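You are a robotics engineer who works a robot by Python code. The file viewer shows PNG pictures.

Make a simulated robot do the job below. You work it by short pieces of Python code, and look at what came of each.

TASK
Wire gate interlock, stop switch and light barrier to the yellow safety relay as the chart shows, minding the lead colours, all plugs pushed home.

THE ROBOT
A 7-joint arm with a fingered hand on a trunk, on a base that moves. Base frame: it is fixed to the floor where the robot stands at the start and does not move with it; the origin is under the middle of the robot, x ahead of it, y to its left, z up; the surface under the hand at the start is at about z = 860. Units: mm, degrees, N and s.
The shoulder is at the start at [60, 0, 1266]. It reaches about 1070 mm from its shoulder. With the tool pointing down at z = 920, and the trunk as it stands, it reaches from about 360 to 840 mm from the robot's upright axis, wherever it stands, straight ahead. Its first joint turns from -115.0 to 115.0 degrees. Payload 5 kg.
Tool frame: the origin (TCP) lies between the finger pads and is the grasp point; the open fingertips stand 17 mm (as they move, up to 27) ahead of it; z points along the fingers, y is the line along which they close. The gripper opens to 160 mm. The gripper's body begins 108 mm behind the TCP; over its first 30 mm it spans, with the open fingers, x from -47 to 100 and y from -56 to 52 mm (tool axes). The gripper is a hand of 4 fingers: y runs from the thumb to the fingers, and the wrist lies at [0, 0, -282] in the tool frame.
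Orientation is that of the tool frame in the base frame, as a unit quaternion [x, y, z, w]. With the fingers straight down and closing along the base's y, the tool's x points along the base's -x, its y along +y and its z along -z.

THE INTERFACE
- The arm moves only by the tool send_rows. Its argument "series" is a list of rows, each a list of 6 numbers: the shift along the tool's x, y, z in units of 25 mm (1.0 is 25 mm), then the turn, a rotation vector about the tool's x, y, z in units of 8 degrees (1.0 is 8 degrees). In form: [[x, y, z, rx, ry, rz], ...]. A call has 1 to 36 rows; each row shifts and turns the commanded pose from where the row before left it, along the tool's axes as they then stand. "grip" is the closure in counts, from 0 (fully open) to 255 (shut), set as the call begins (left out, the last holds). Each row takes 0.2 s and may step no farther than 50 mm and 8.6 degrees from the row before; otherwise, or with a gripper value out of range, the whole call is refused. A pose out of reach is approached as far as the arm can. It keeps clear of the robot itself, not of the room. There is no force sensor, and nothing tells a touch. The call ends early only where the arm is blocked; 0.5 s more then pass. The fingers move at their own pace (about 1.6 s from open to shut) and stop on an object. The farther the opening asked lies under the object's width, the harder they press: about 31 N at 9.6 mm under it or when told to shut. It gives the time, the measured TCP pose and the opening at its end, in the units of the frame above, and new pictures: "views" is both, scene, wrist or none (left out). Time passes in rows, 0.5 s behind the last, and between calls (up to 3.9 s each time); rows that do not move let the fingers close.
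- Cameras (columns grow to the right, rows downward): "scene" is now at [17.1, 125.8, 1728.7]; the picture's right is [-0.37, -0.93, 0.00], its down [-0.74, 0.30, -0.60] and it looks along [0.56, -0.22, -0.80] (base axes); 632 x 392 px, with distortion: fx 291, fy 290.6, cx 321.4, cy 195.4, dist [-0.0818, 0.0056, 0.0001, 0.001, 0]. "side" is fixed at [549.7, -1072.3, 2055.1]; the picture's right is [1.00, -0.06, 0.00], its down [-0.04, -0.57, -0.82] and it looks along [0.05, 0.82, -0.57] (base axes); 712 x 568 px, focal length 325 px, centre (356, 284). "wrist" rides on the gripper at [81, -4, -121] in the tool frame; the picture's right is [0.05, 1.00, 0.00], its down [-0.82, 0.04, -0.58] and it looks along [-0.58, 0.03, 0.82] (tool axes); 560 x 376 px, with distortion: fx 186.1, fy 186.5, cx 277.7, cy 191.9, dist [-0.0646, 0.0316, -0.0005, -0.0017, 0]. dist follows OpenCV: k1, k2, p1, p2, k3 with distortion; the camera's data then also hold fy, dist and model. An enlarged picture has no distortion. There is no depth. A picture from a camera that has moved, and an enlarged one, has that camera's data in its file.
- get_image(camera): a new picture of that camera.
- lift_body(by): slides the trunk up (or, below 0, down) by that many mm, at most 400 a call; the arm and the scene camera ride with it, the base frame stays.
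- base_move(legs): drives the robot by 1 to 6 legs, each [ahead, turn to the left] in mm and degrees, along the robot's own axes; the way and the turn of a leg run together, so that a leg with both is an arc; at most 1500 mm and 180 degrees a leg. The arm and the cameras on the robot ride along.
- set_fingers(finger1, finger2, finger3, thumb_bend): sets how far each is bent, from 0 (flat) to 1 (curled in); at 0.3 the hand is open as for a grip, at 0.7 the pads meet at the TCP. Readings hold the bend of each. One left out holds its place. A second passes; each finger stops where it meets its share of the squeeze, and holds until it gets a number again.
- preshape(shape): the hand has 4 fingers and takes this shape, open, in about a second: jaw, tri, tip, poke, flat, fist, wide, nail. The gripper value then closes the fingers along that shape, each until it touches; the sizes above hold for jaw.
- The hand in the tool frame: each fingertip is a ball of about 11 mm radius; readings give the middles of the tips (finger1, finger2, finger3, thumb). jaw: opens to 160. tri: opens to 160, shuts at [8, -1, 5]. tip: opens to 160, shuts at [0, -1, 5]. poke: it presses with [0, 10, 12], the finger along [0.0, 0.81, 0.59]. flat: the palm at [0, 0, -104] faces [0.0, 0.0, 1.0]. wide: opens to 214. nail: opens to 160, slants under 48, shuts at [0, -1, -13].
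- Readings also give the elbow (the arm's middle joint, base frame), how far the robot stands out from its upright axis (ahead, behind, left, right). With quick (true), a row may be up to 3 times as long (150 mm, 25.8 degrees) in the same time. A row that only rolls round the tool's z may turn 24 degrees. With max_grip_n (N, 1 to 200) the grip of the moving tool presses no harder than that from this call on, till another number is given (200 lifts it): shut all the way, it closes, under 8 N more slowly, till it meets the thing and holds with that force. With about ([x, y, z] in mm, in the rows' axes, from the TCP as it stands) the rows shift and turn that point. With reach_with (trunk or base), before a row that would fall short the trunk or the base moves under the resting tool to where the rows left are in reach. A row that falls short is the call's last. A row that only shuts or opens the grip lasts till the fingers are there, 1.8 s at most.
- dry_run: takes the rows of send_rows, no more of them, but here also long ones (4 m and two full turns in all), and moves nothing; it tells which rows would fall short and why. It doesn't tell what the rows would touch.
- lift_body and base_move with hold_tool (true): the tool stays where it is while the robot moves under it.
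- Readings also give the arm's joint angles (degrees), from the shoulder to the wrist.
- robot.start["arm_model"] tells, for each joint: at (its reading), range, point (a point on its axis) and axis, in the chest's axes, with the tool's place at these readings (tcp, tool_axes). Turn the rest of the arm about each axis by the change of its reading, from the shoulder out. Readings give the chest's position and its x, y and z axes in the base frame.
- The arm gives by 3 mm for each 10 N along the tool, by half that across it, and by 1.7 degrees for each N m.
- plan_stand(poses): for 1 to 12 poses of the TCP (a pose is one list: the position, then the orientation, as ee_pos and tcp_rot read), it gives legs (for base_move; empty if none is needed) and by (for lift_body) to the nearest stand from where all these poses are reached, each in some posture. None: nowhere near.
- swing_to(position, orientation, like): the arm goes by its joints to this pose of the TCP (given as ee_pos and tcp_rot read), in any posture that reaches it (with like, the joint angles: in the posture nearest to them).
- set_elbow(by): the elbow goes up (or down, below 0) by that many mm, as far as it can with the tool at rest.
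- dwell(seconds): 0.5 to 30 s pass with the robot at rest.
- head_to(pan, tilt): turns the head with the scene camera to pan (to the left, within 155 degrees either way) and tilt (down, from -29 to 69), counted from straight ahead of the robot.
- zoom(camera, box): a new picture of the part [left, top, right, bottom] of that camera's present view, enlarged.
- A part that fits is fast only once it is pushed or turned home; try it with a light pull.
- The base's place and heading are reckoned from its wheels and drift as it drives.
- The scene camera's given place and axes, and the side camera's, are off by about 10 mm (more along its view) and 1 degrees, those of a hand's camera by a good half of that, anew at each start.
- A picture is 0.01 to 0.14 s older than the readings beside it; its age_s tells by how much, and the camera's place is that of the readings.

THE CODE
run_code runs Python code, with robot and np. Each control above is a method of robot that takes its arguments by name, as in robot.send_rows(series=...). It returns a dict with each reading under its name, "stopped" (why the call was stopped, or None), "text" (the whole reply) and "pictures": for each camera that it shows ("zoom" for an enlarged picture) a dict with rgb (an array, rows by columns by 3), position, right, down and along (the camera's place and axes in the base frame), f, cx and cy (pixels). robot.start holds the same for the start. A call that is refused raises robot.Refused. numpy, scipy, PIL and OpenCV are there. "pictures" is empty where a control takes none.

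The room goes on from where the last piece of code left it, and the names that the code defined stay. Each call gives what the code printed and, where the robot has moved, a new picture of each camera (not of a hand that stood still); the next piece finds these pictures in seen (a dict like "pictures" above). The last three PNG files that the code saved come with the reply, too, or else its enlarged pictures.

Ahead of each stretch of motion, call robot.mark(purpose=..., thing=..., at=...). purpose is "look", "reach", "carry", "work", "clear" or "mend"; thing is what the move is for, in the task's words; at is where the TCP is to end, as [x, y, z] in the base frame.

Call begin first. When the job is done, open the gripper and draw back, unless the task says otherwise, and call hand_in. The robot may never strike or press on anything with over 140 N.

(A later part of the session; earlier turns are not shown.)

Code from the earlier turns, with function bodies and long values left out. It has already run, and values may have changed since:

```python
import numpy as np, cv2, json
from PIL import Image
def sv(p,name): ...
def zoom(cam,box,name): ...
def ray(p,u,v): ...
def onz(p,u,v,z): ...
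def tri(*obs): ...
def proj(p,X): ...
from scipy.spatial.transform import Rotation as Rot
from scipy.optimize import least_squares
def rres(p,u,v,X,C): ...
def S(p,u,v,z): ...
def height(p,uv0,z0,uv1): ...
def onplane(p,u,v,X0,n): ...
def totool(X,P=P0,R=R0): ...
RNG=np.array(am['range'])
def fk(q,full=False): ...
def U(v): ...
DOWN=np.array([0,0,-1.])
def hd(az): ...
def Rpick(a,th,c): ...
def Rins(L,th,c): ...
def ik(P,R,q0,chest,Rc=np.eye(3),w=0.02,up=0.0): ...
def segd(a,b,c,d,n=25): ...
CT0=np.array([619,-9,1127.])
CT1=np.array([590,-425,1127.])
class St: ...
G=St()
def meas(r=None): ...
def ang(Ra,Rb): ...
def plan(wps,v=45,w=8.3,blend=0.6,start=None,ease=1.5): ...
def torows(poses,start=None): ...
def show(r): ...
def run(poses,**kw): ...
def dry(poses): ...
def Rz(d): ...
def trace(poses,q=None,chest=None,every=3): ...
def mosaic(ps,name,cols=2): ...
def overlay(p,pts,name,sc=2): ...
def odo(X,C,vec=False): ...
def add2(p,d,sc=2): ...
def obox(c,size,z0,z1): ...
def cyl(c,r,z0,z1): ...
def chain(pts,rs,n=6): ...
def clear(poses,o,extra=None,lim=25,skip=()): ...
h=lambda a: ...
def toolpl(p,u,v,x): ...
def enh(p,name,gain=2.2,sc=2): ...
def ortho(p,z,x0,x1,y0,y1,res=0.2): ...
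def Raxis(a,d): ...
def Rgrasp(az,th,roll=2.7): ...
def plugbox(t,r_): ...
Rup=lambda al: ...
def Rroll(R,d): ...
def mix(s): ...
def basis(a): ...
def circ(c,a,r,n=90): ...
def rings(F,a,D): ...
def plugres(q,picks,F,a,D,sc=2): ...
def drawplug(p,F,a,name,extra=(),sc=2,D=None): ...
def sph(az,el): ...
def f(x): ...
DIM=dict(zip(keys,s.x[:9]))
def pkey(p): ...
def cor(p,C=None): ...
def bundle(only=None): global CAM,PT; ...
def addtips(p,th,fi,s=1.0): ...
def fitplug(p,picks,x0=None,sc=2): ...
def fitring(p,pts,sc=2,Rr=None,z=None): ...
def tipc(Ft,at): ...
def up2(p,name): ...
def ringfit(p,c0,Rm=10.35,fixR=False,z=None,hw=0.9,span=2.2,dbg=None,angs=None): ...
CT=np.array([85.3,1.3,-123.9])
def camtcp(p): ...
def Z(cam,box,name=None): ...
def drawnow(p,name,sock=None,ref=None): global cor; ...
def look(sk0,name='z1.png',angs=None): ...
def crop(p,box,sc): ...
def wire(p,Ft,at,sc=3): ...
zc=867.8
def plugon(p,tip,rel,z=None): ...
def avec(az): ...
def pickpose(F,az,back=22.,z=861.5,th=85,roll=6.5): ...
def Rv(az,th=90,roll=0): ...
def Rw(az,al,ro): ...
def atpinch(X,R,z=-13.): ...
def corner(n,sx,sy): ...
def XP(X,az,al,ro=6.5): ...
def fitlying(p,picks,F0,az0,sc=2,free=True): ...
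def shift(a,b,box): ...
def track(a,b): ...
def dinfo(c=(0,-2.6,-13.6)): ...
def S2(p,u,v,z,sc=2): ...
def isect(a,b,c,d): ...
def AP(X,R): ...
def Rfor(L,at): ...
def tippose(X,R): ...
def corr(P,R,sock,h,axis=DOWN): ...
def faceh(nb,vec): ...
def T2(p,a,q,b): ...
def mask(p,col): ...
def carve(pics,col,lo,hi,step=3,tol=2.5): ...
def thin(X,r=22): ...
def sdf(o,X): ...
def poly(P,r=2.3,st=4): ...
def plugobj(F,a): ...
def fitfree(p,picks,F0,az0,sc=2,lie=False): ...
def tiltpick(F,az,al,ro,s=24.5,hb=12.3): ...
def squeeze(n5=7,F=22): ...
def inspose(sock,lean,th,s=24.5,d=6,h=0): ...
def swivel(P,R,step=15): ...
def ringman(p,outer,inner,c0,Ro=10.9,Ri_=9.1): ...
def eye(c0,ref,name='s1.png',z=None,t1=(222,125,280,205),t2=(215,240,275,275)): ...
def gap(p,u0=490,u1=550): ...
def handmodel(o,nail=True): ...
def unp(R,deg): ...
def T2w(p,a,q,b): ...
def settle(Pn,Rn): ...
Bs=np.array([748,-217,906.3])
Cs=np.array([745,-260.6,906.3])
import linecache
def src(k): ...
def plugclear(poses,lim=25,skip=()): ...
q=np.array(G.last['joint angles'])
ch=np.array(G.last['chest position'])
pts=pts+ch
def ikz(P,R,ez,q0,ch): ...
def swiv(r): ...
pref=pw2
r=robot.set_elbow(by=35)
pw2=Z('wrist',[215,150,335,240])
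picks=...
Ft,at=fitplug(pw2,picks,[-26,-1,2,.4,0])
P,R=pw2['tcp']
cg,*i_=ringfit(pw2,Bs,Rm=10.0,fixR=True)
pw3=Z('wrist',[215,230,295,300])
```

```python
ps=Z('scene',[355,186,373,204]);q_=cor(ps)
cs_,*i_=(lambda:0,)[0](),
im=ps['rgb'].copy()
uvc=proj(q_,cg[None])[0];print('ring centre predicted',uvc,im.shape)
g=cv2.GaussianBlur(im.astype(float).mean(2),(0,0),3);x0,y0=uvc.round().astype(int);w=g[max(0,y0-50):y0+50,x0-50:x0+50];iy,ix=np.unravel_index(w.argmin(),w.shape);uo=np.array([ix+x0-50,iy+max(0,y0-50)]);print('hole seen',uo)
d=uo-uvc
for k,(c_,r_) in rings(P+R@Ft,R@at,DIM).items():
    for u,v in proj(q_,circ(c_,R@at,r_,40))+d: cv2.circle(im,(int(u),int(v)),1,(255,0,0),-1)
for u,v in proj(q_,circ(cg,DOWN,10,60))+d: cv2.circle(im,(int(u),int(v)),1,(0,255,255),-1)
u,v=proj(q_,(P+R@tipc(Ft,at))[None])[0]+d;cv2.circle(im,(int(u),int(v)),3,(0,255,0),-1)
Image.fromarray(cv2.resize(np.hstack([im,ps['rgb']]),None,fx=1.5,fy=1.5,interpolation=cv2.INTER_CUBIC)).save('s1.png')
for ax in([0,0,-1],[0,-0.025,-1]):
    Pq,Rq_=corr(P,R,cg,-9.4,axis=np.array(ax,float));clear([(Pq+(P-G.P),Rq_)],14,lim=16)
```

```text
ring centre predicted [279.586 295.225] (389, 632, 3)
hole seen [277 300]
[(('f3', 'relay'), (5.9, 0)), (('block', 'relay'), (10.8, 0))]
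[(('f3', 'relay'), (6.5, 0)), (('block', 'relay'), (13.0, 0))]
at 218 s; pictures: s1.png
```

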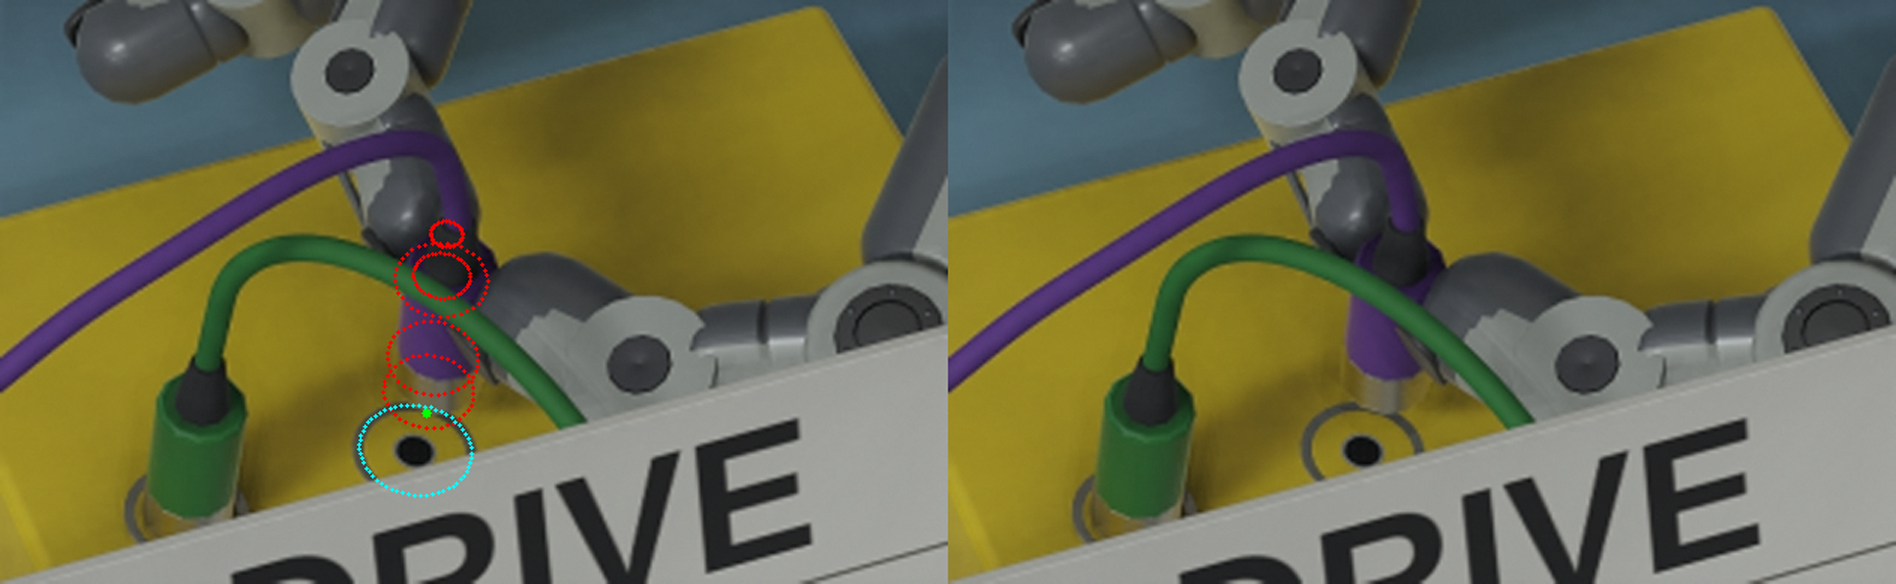

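```python
vd=U(Ft-CT);X=P+R@Ft;J=(proj(q_,(X+R@vd)[None])-proj(q_,X[None]))[0]*1.5;dl=J@np.array([9.5,-15])/(J@J);print(J,dl,'resid px',np.array([9.5,-15])-J*dl)
Ft=Ft+vd*dl*0.9;dinfo((0,-2.2,-13.3));print('pin centre - socket',P+R@tipc(Ft,at)-cg)
Pq,Rq_=corr(P,R,cg,3.0,axis=np.array([0,-0.012,-1.]));print(Pq-G.P,ang(G.R,Rq_))
Pz,Rz_=corr(P,R,cg,-9.4,axis=np.array([0,-0.012,-1.]));clear([(Pz+(P-G.P),Rz_)],14,lim=16)
def scenecheck(p,c,name,box):
    P,R=p['tcp'];ps=Z('scene',box);q_=cor(ps);im=ps['rgb'].copy();uvc=proj(q_,c[None])[0]
    g=cv2.GaussianBlur(im.astype(float).mean(2),(0,0),3);x0,y0=uvc.round().astype(int);w=g[max(0,y0-18):y0+18,x0-18:x0+18];iy,ix=np.unravel_index(w.argmin(),w.shape);uo=np.array([ix+x0-18,iy+max(0,y0-18)]);d=uo-uvc;print('hole seen',uo,d)
    for k,(c_,r_) in rings(P+R@Ft,R@at,DIM).items():
        for u,v in proj(q_,circ(c_,R@at,r_,40))+d: cv2.circle(im,(int(u),int(v)),1,(255,0,0),-1)
    for u,v in proj(q_,circ(c,DOWN,10,60))+d: cv2.circle(im,(int(u),int(v)),1,(0,255,255),-1)
    u,v=proj(q_,(P+R@tipc(Ft,at))[None])[0]+d;cv2.circle(im,(int(u),int(v)),2,(0,255,0),-1)
    x0=int(np.clip(uo[0]-160,0,632-320));Image.fromarray(cv2.resize(np.hstack([im[:,x0:x0+320],ps['rgb'][:,x0:x0+320]]),None,fx=2,fy=2,interpolation=cv2.INTER_CUBIC)).save(name);return ps
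r=run(plan([(Pq,Rq_)],v=3.5,w=1.5,blend=0,ease=0.5));swiv(r)
pw4,cg,off=eye(cg,pw2,t1=(218,125,270,200),t2=(218,245,280,275))
ps=scenecheck(pw4,cg,'s2.png',[355,186,373,204])
```

```text
[-2.491  4.166] -3.6566176664023193 resid px [0.393 0.235]
s -26.8 d [1.8 1.  4.9]
pin centre - socket [-0.597 -1.555 15.018]
[ 0.863  0.162 -9.013] 2.827388832679008
[(('f3', 'relay'), (4.0, 0)), (('block', 'relay'), (8.6, 0))]
t 219.5 stopped None P [ 747.2 -209.9  941. ] err [-2.388 -2.057 -1.721] rot err [-0.09, 0.22, -0.19] w 8.4 bend [0.27, 0.73, 0.27, 0.58] 
 tips [[30.8, 94.4, 4.1], [0.0, 12.9, -11.9], [-29.6, 95.8, 4.0], [-0.1, -17.3, -14.6]] q [54.8, 82.1, 24.1, 56.6, -26.5, 124.1, -95.1] elb [524.3, -307.5, 1282.1] chest [226.1, -0.6, 1264.0]
elbow [524.3, -307.5, 1282.1] forearm axis-card 81 (radius 45)
plug shift px (0.5, 0.5, 0.88) (0.25, 0.0, 0.98) sock [ 747.736 -217.076  905.812] [10.0, 59, 0.042] pin centre off [-0.8, -0.66, 5.38] face h 12.2 cam-cmd [-2.6 -2.2 -2.6]
hole seen [275 304] [-1.496  6.323]
at 220 s; pictures: scene, wrist, side, s1.png, s2.png
```

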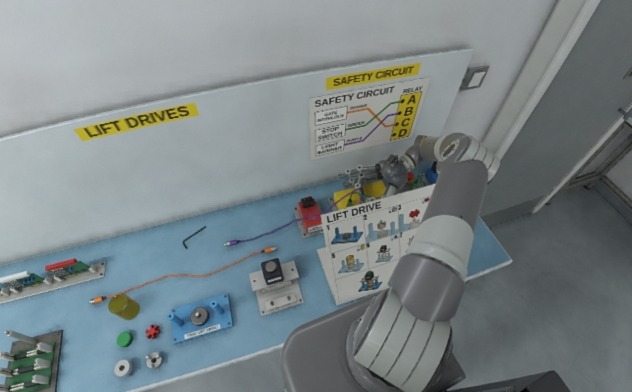

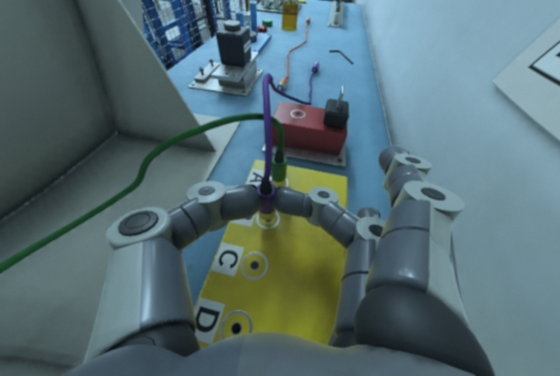

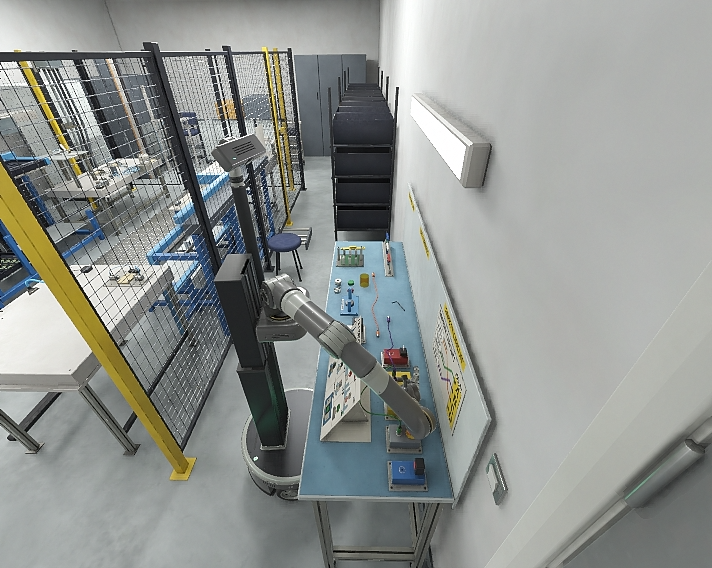

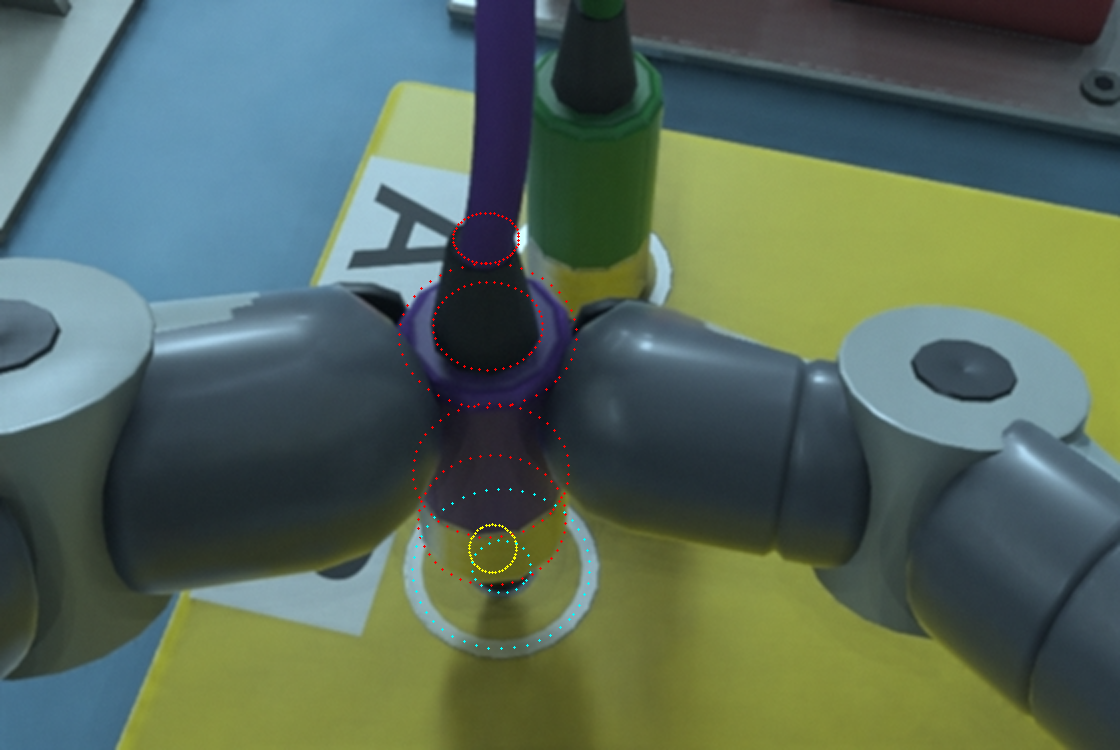

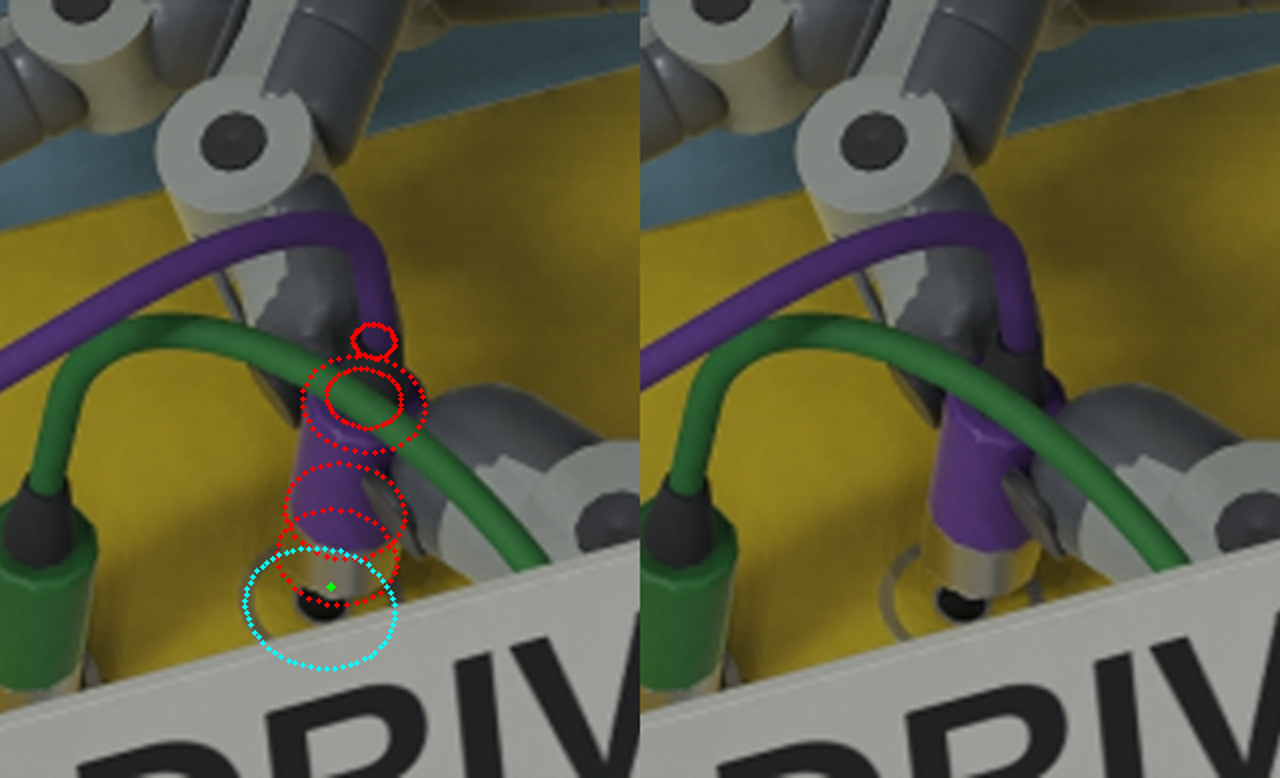

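```python
robot.mark(purpose='work',thing='purple plug into relay socket B',at=[float(a) for a in G.P-[0,0,13]])
P0=G.P+np.array([0.8,0.9,0])
r=run([(P0-[0,0,z],G.R) for z in (1.2,3.2,5.2,7.2,9.2)],max_grip_n=30);swiv(r)
pw4,cg,off=eye(cg,pw2,t1=(218,125,270,200),t2=(218,245,280,275))
ps=scenecheck(pw4,cg,'s2.png',[355,186,373,204])
```

```text
t 220.8 stopped None P [ 748.5 -208.   936.1] err [-1.888 -1.057  2.579] rot err [-0.14, 0.27, -0.26] w 5.6 bend [0.27, 0.73, 0.27, 0.58] 
 tips [[30.8, 94.4, 4.1], [0.1, 13.3, -11.5], [-29.6, 95.8, 4.0], [-0.1, -17.3, -14.6]] q [54.5, 83.0, 24.0, 55.6, -26.6, 124.1, -95.2] elb [525.8, -306.9, 1276.9] chest [225.8, -0.4, 1264.1]
elbow [525.8, -306.9, 1276.9] forearm axis-card 78 (radius 45)
plug shift px (0.5, -4.5, 0.82) (-0.75, -1.75, 0.98) sock [ 748.884 -217.935  906.622] [10.0, 58, 0.038] pin centre off [0.17, 0.3, -1.14] face h 5.6 cam-cmd [-1.3 -3.   0.9]
hole seen [295 280] [ 17.364 -11.345]
at 221 s; pictures: scene, wrist, side, s1.png, s2.png
```

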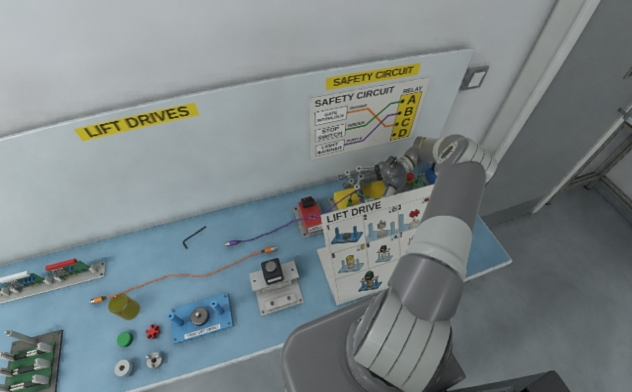

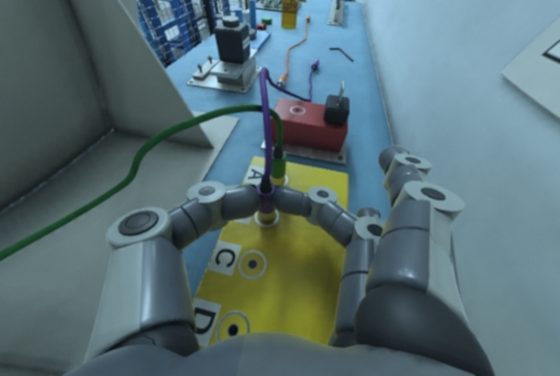

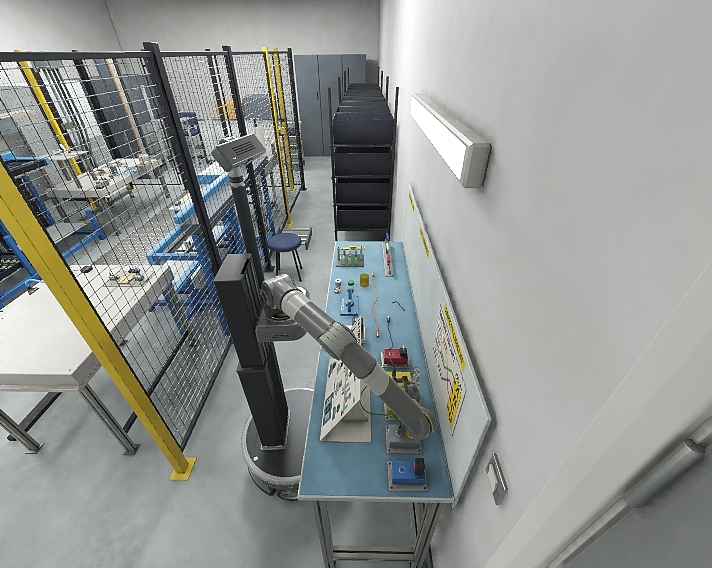

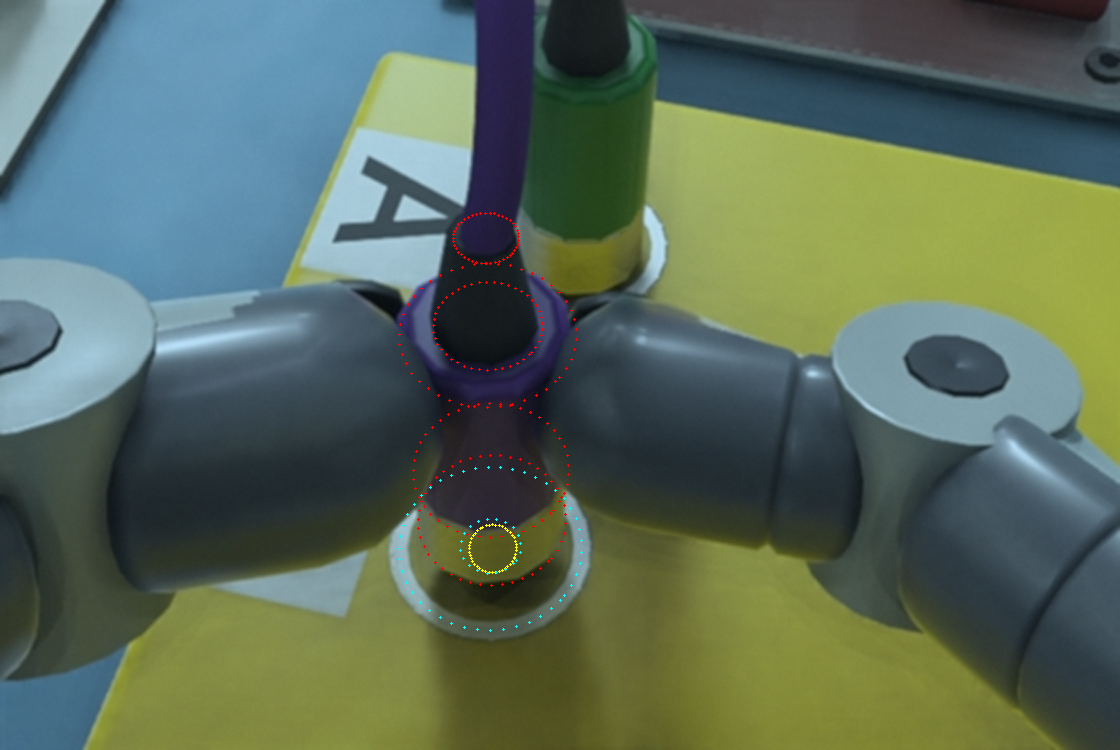

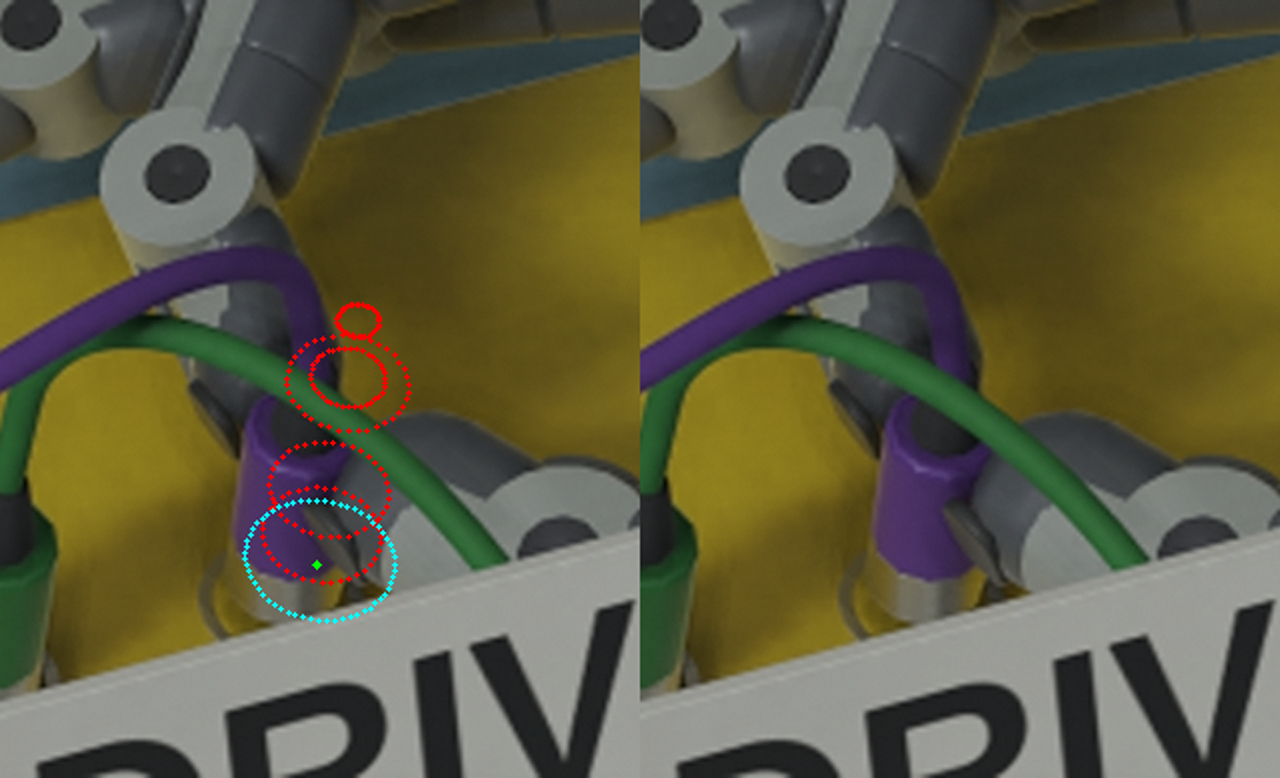

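```python
r=run([(G.P-[0,0,z],G.R) for z in (2,4,6,7.7,9.2)]);swiv(r)
pw5=Z('wrist',[215,150,335,240]);up2(pw5,'s1.png');pz=Z('wrist',[245,195,290,230]);up2(pz,'s2.png');print(gap(pz))
print(shift(pw4,pw5,(218,115,270,200)),shift(pw4,pw5,(218,245,280,275)))
P,R=pw5['tcp'];c,*i_=ringfit(pw5,cg,Rm=10.0,fixR=True);print(c,i_,'face',P+R@Ft-c)
```

```text
t 221.9 stopped None P [ 749.  -207.5  929. ] err [-1.388 -0.557  4.679] rot err [-0.1, 0.32, -0.32] w 5.6 bend [0.27, 0.73, 0.27, 0.58] 
 tips [[30.8, 94.4, 4.1], [0.1, 13.3, -11.5], [-29.6, 95.8, 4.0], [-0.1, -17.3, -14.6]] q [54.4, 83.9, 23.9, 54.8, -26.6, 124.1, -95.3] elb [522.8, -307.2, 1269.0] chest [225.2, 0.6, 1265.2]
elbow [522.8, -307.2, 1269.0] forearm axis-card 73 (radius 45)
[(404, 5.6), (411, -2.1), (417, 1.8), (541, -8.1), (565, 1.6), (581, 5.8), (627, -4.5)]
(0.25, -2.0, 0.93) (-1.0, -0.25, 0.97)
[ 749.253 -221.941  919.281] [10.0, 14, 0.437] face [ -0.471   5.227 -13.887]
at 222 s; pictures: scene, wrist, side, s1.png, s2.png
```

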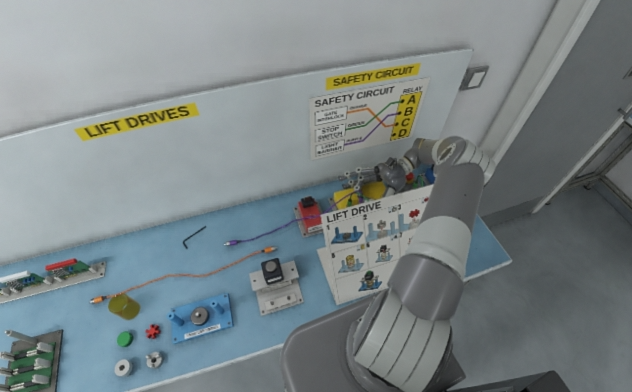

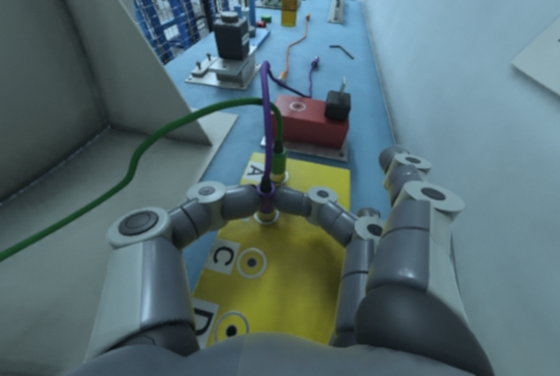

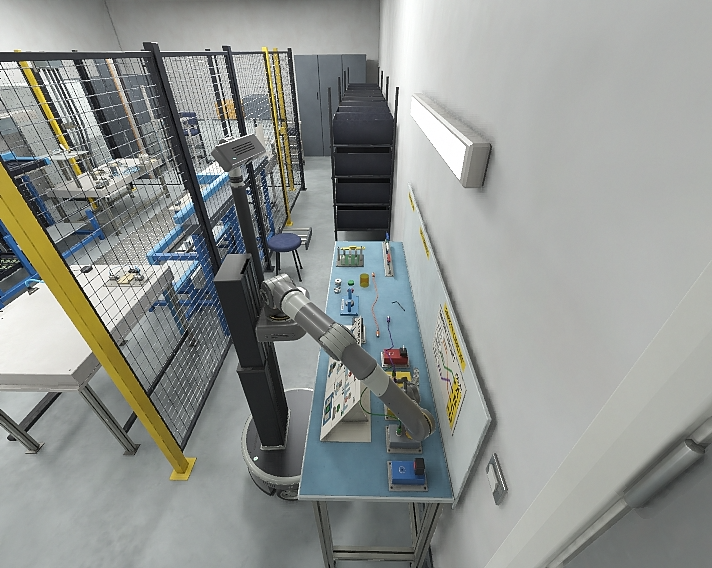

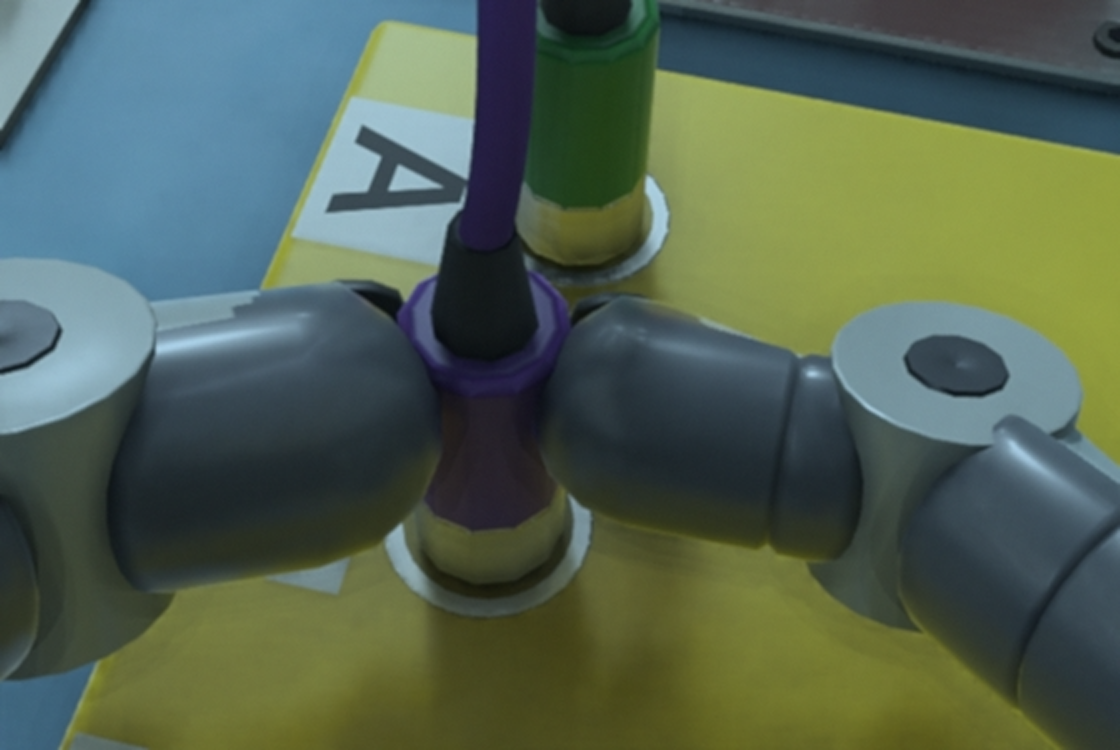

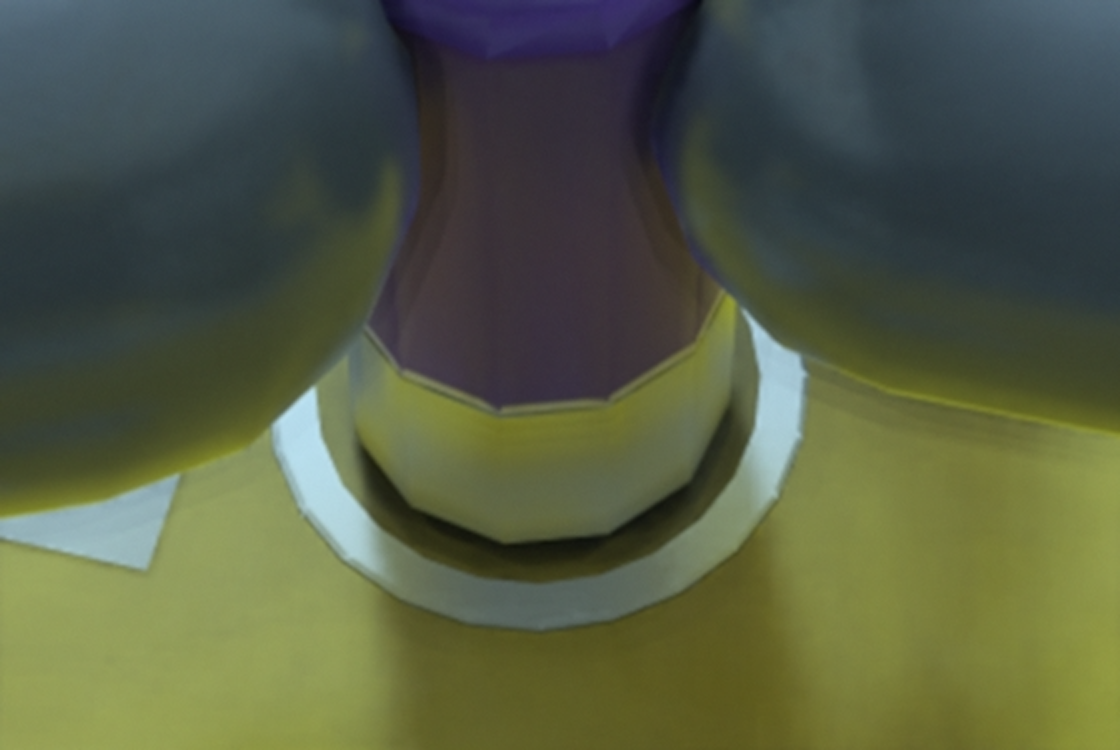

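```python
Ph=G.P.copy();r=run([(Ph-[0,0,z],G.R) for z in (1.3,2.5)]);swiv(r)
pz1=Z('wrist',[245,195,290,230]);print(gap(pz1));up2(pz1,'s1.png')
```

```text
t 222.7 stopped None P [ 749.8 -210.   927.4] err [-0.588 -3.057  5.579] rot err [0.04, 0.23, -0.2] w 5.7 bend [0.27, 0.73, 0.27, 0.58] 
 tips [[30.8, 94.4, 4.1], [0.1, 13.3, -11.5], [-29.6, 95.8, 4.0], [-0.1, -17.3, -14.6]] q [54.2, 84.4, 23.9, 54.0, -27.0, 124.7, -95.6] elb [524.1, -306.5, 1265.3] chest [224.8, 0.6, 1265.2]
elbow [524.1, -306.5, 1265.3] forearm axis-card 72 (radius 45)
[(383, 4.8), (390, -1.3), (395, 1.5), (502, -1.7), (512, -5.0), (531, 1.2), (540, 6.2), (586, -5.1)]
at 223 s; pictures: scene, wrist, side, s1.png
```

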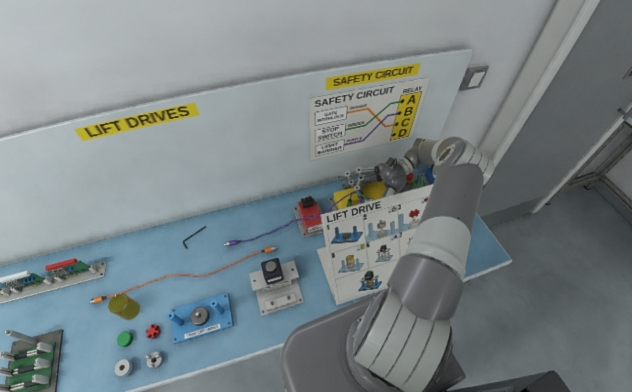

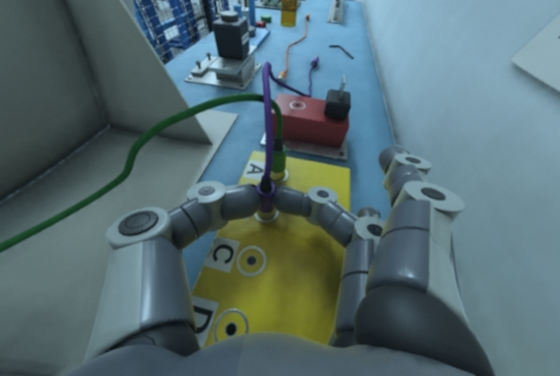

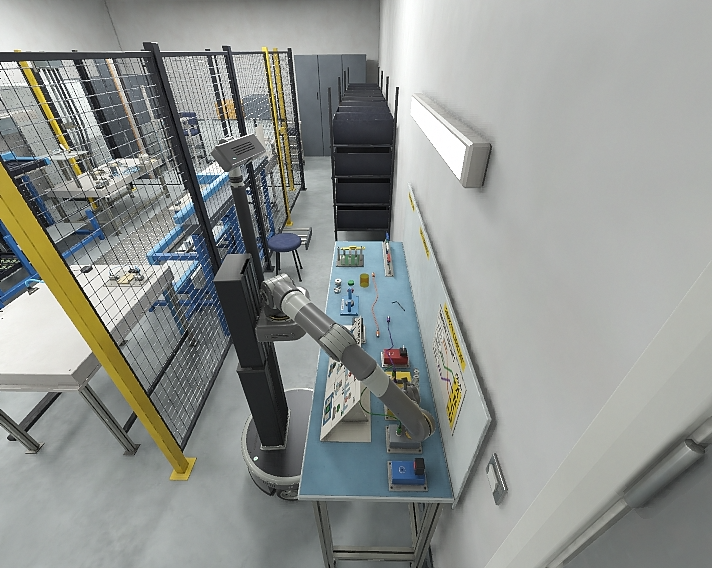

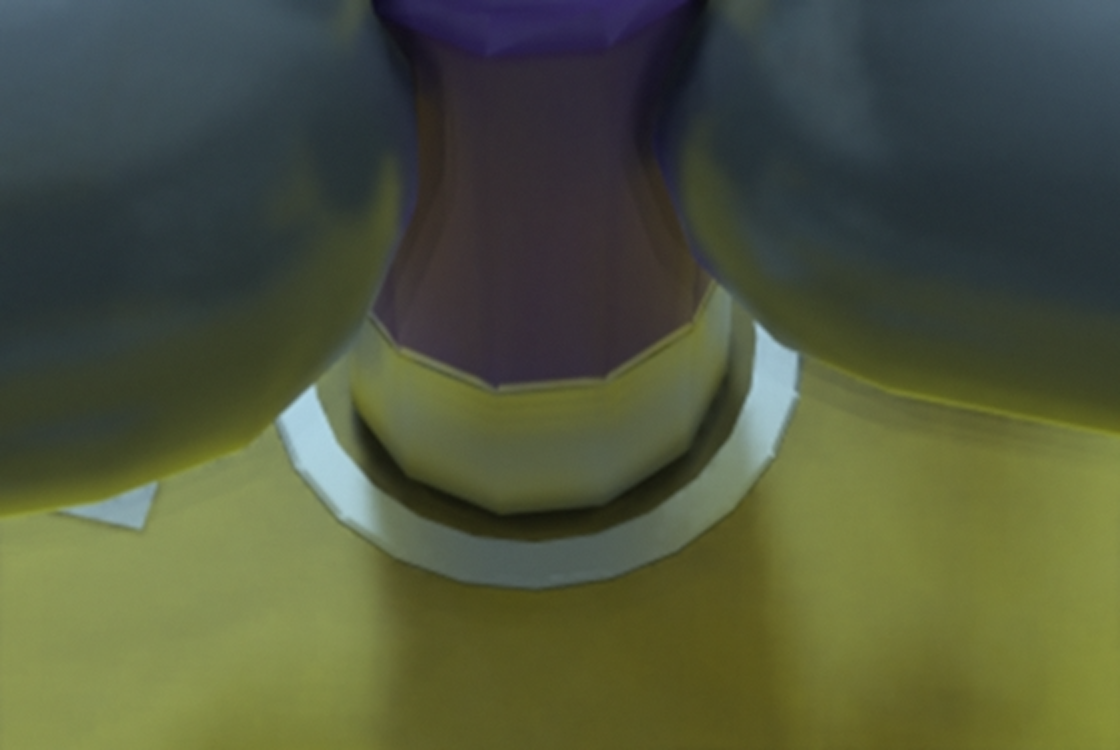

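```python
print('cam-cmd',pz1['tcp'][0]-G.P)
Ph=G.P.copy();r=run([(Ph+[0,0.2,4],G.R),(Ph+[0,0.4,7.8],G.R)]);swiv(r)
pz2=Z('wrist',[245,195,290,230]);print(gap(pz2));up2(pz2,'s1.png');print('cam-cmd',pz2['tcp'][0]-G.P)
pf=Z('wrist',[220,20,380,160]);up2(pf,'s2.png')
ps=Z('scene',[200,195,350,275]);up2(ps,'s3.png')
```

```text
cam-cmd [-1.692 -1.977  3.67 ]
t 223.4 stopped None P [ 748.5 -209.3  928.4] err [-1.888 -2.757 -1.221] rot err [-0.33, 0.34, -0.1] w 5.6 bend [0.27, 0.73, 0.27, 0.58] 
 tips [[30.8, 94.4, 4.1], [0.1, 13.3, -11.5], [-29.6, 95.8, 4.0], [-0.1, -17.3, -14.6]] q [54.4, 83.7, 23.9, 55.1, -26.6, 123.8, -95.3] elb [524.8, -307.2, 1271.4] chest [226.1, -1.2, 1263.5]
elbow [524.8, -307.2, 1271.4] forearm axis-card 74 (radius 45)
[(389, 6.0), (396, -2.5), (401, 1.8), (523, -8.1), (539, 1.4), (560, 6.4), (606, -5.2)]
cam-cmd [-2.618 -2.717 -2.893]
at 224 s; pictures: scene, wrist, side, s1.png, s2.png, s3.png
```

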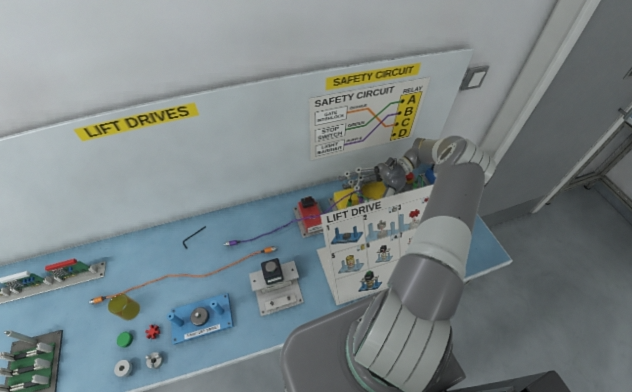

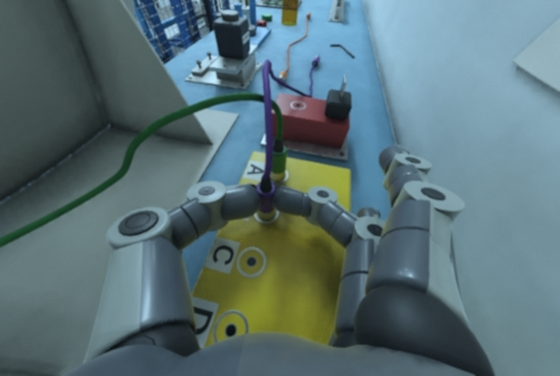

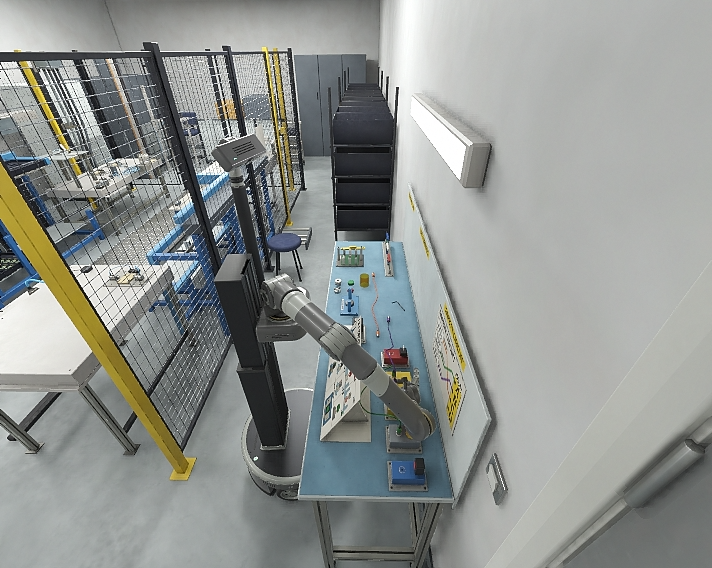

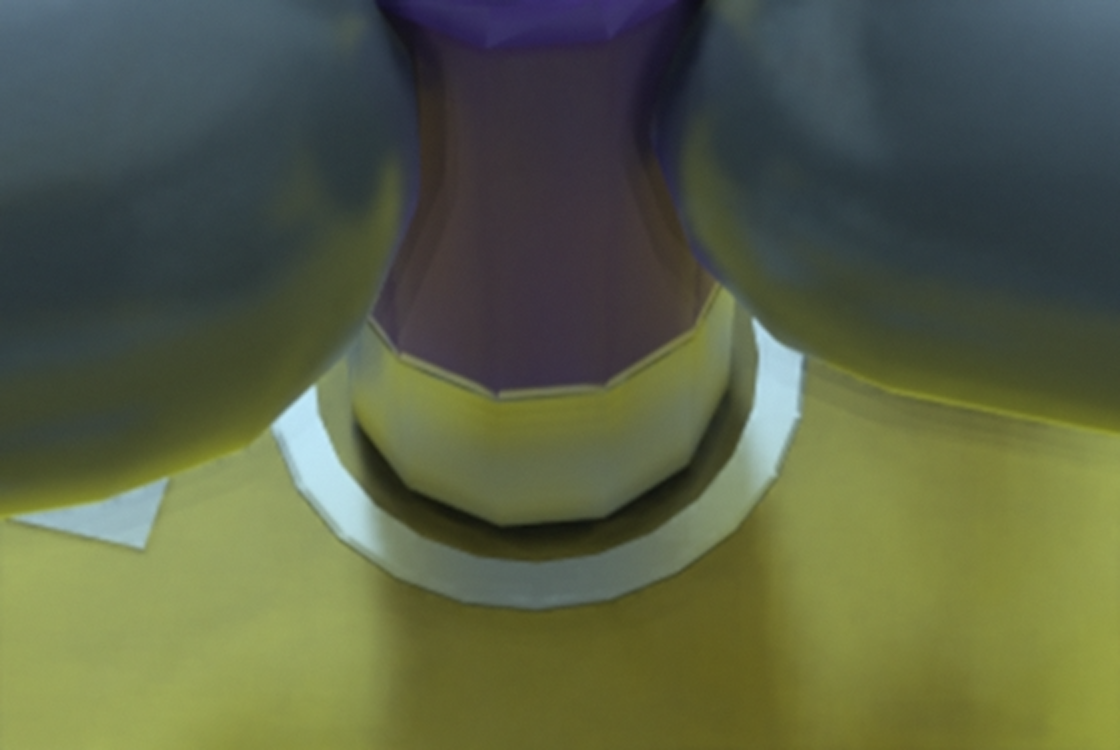

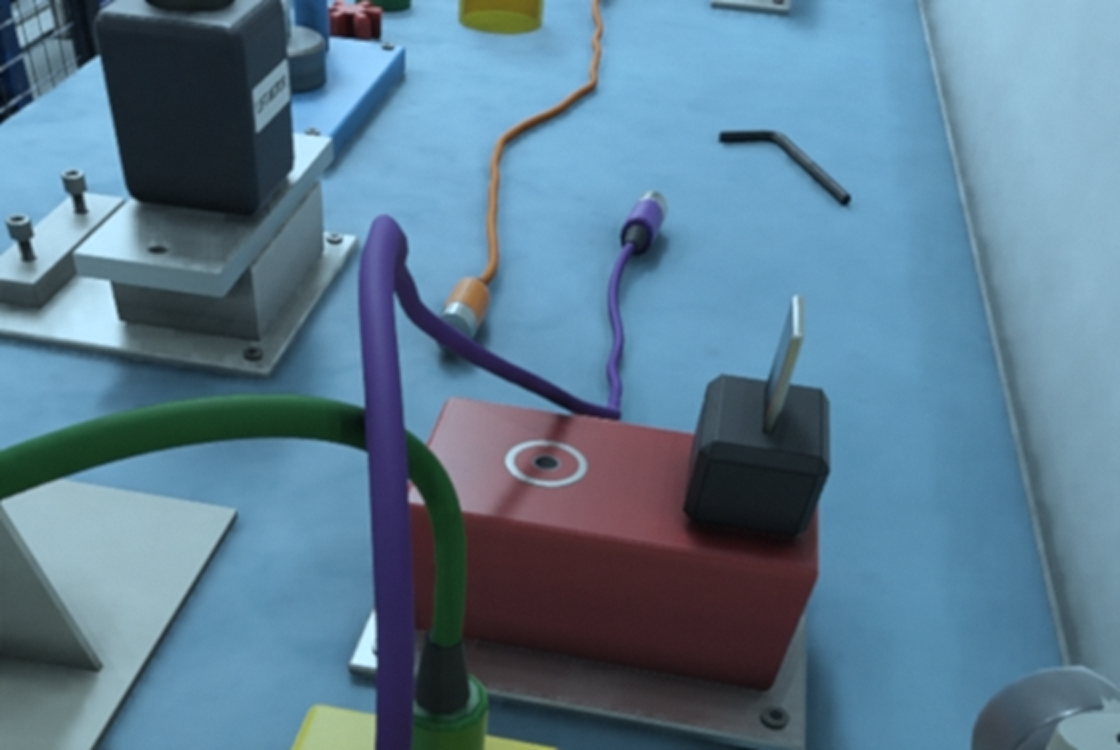

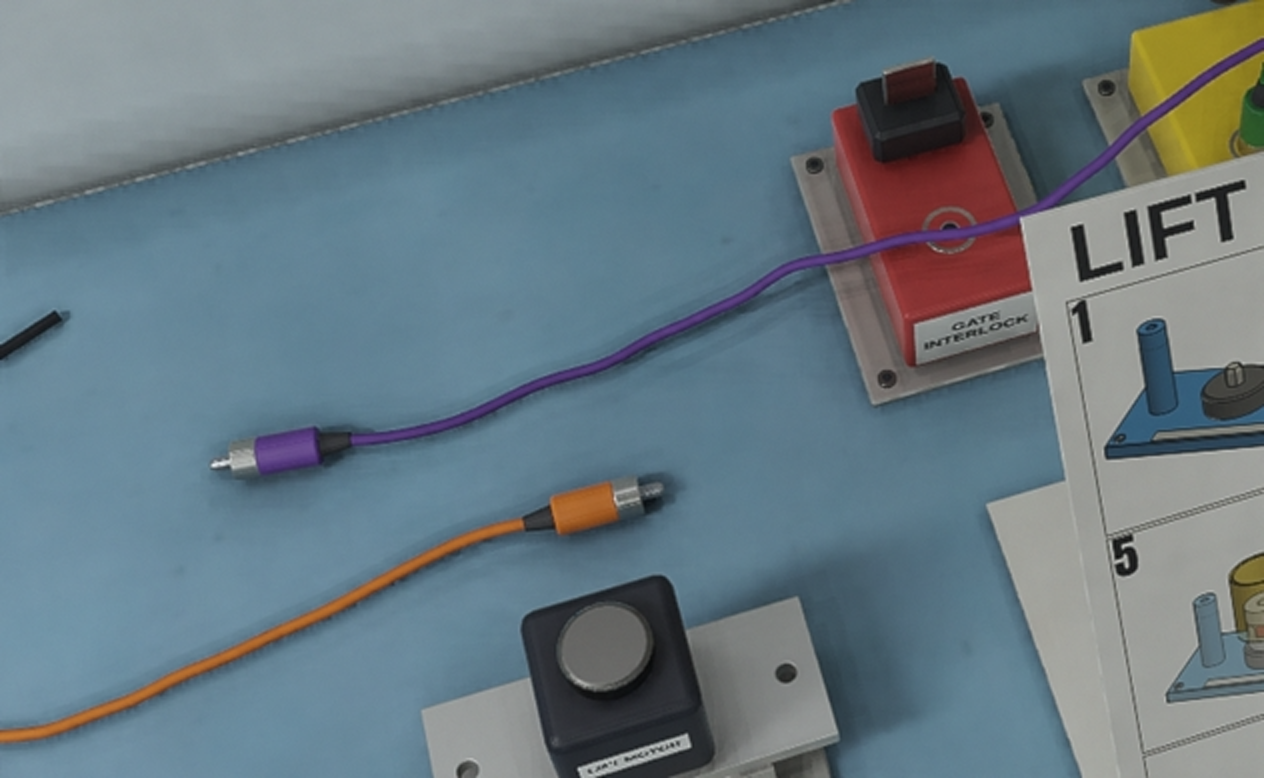

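```python
h=lambda u,v:((u+.5)/2-.5,(v+.5)/2-.5)
F2,az2=plugon(ps,h(210,465),h(350,440))
Fo1,azo1=plugon(ps,h(664,488),h(524,523))
print(zc,[S(ps,*h(u,v),862).round(0).tolist() for u,v in((400,437),(470,417),(540,382),(620,357),(670,332),(740,298))])
print('orange',[S(ps,*h(u,v),862).round(0).tolist() for u,v in((480,532),(400,575),(300,620),(200,665),(100,712),(10,737))])
print('wrist view',S2(pf,643,215,867),S2(pf,465,303,867))
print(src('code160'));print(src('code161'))
```

```text
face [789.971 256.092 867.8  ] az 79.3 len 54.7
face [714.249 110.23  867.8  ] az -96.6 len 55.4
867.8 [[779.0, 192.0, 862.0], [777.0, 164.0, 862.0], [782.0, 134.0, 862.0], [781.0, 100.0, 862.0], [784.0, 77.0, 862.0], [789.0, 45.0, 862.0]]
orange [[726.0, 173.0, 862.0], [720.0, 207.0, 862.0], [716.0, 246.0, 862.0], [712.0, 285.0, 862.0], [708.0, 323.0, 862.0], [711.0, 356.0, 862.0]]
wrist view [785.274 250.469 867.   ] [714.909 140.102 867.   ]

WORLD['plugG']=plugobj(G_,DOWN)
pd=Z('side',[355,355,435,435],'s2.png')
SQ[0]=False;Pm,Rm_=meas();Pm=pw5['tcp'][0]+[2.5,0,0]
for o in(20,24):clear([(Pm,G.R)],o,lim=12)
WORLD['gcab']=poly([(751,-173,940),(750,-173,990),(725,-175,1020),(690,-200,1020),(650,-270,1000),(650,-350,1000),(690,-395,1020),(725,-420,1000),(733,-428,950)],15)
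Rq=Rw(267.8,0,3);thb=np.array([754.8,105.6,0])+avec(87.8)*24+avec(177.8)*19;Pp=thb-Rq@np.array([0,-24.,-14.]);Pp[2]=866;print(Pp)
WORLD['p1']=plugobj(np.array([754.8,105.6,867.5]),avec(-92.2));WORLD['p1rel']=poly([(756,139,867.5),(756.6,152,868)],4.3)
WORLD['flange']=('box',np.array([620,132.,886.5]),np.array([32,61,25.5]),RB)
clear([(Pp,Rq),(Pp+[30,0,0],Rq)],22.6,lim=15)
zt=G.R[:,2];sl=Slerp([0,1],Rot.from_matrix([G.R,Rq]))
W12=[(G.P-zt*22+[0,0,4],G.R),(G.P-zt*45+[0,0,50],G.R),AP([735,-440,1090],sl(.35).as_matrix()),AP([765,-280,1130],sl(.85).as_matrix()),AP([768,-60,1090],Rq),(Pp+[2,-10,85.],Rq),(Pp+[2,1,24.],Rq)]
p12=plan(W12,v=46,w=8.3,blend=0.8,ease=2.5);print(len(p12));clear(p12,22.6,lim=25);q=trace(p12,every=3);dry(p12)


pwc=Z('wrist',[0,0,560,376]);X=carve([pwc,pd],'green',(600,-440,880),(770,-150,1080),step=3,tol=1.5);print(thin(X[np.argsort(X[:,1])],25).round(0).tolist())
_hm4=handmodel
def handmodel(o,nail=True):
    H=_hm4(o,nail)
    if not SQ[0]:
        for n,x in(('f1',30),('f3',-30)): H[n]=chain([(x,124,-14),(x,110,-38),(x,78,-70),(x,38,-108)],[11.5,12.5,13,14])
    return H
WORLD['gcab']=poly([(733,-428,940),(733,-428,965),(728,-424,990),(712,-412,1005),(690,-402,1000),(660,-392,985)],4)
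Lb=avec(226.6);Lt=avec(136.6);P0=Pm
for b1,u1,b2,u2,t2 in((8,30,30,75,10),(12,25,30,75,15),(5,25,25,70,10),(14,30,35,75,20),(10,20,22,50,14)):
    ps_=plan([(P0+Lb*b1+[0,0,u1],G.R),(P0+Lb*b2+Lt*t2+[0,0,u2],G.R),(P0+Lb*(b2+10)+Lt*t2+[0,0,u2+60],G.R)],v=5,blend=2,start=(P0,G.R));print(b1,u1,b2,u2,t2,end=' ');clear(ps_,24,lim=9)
at 224 s; pictures: none, as the robot has not moved
```

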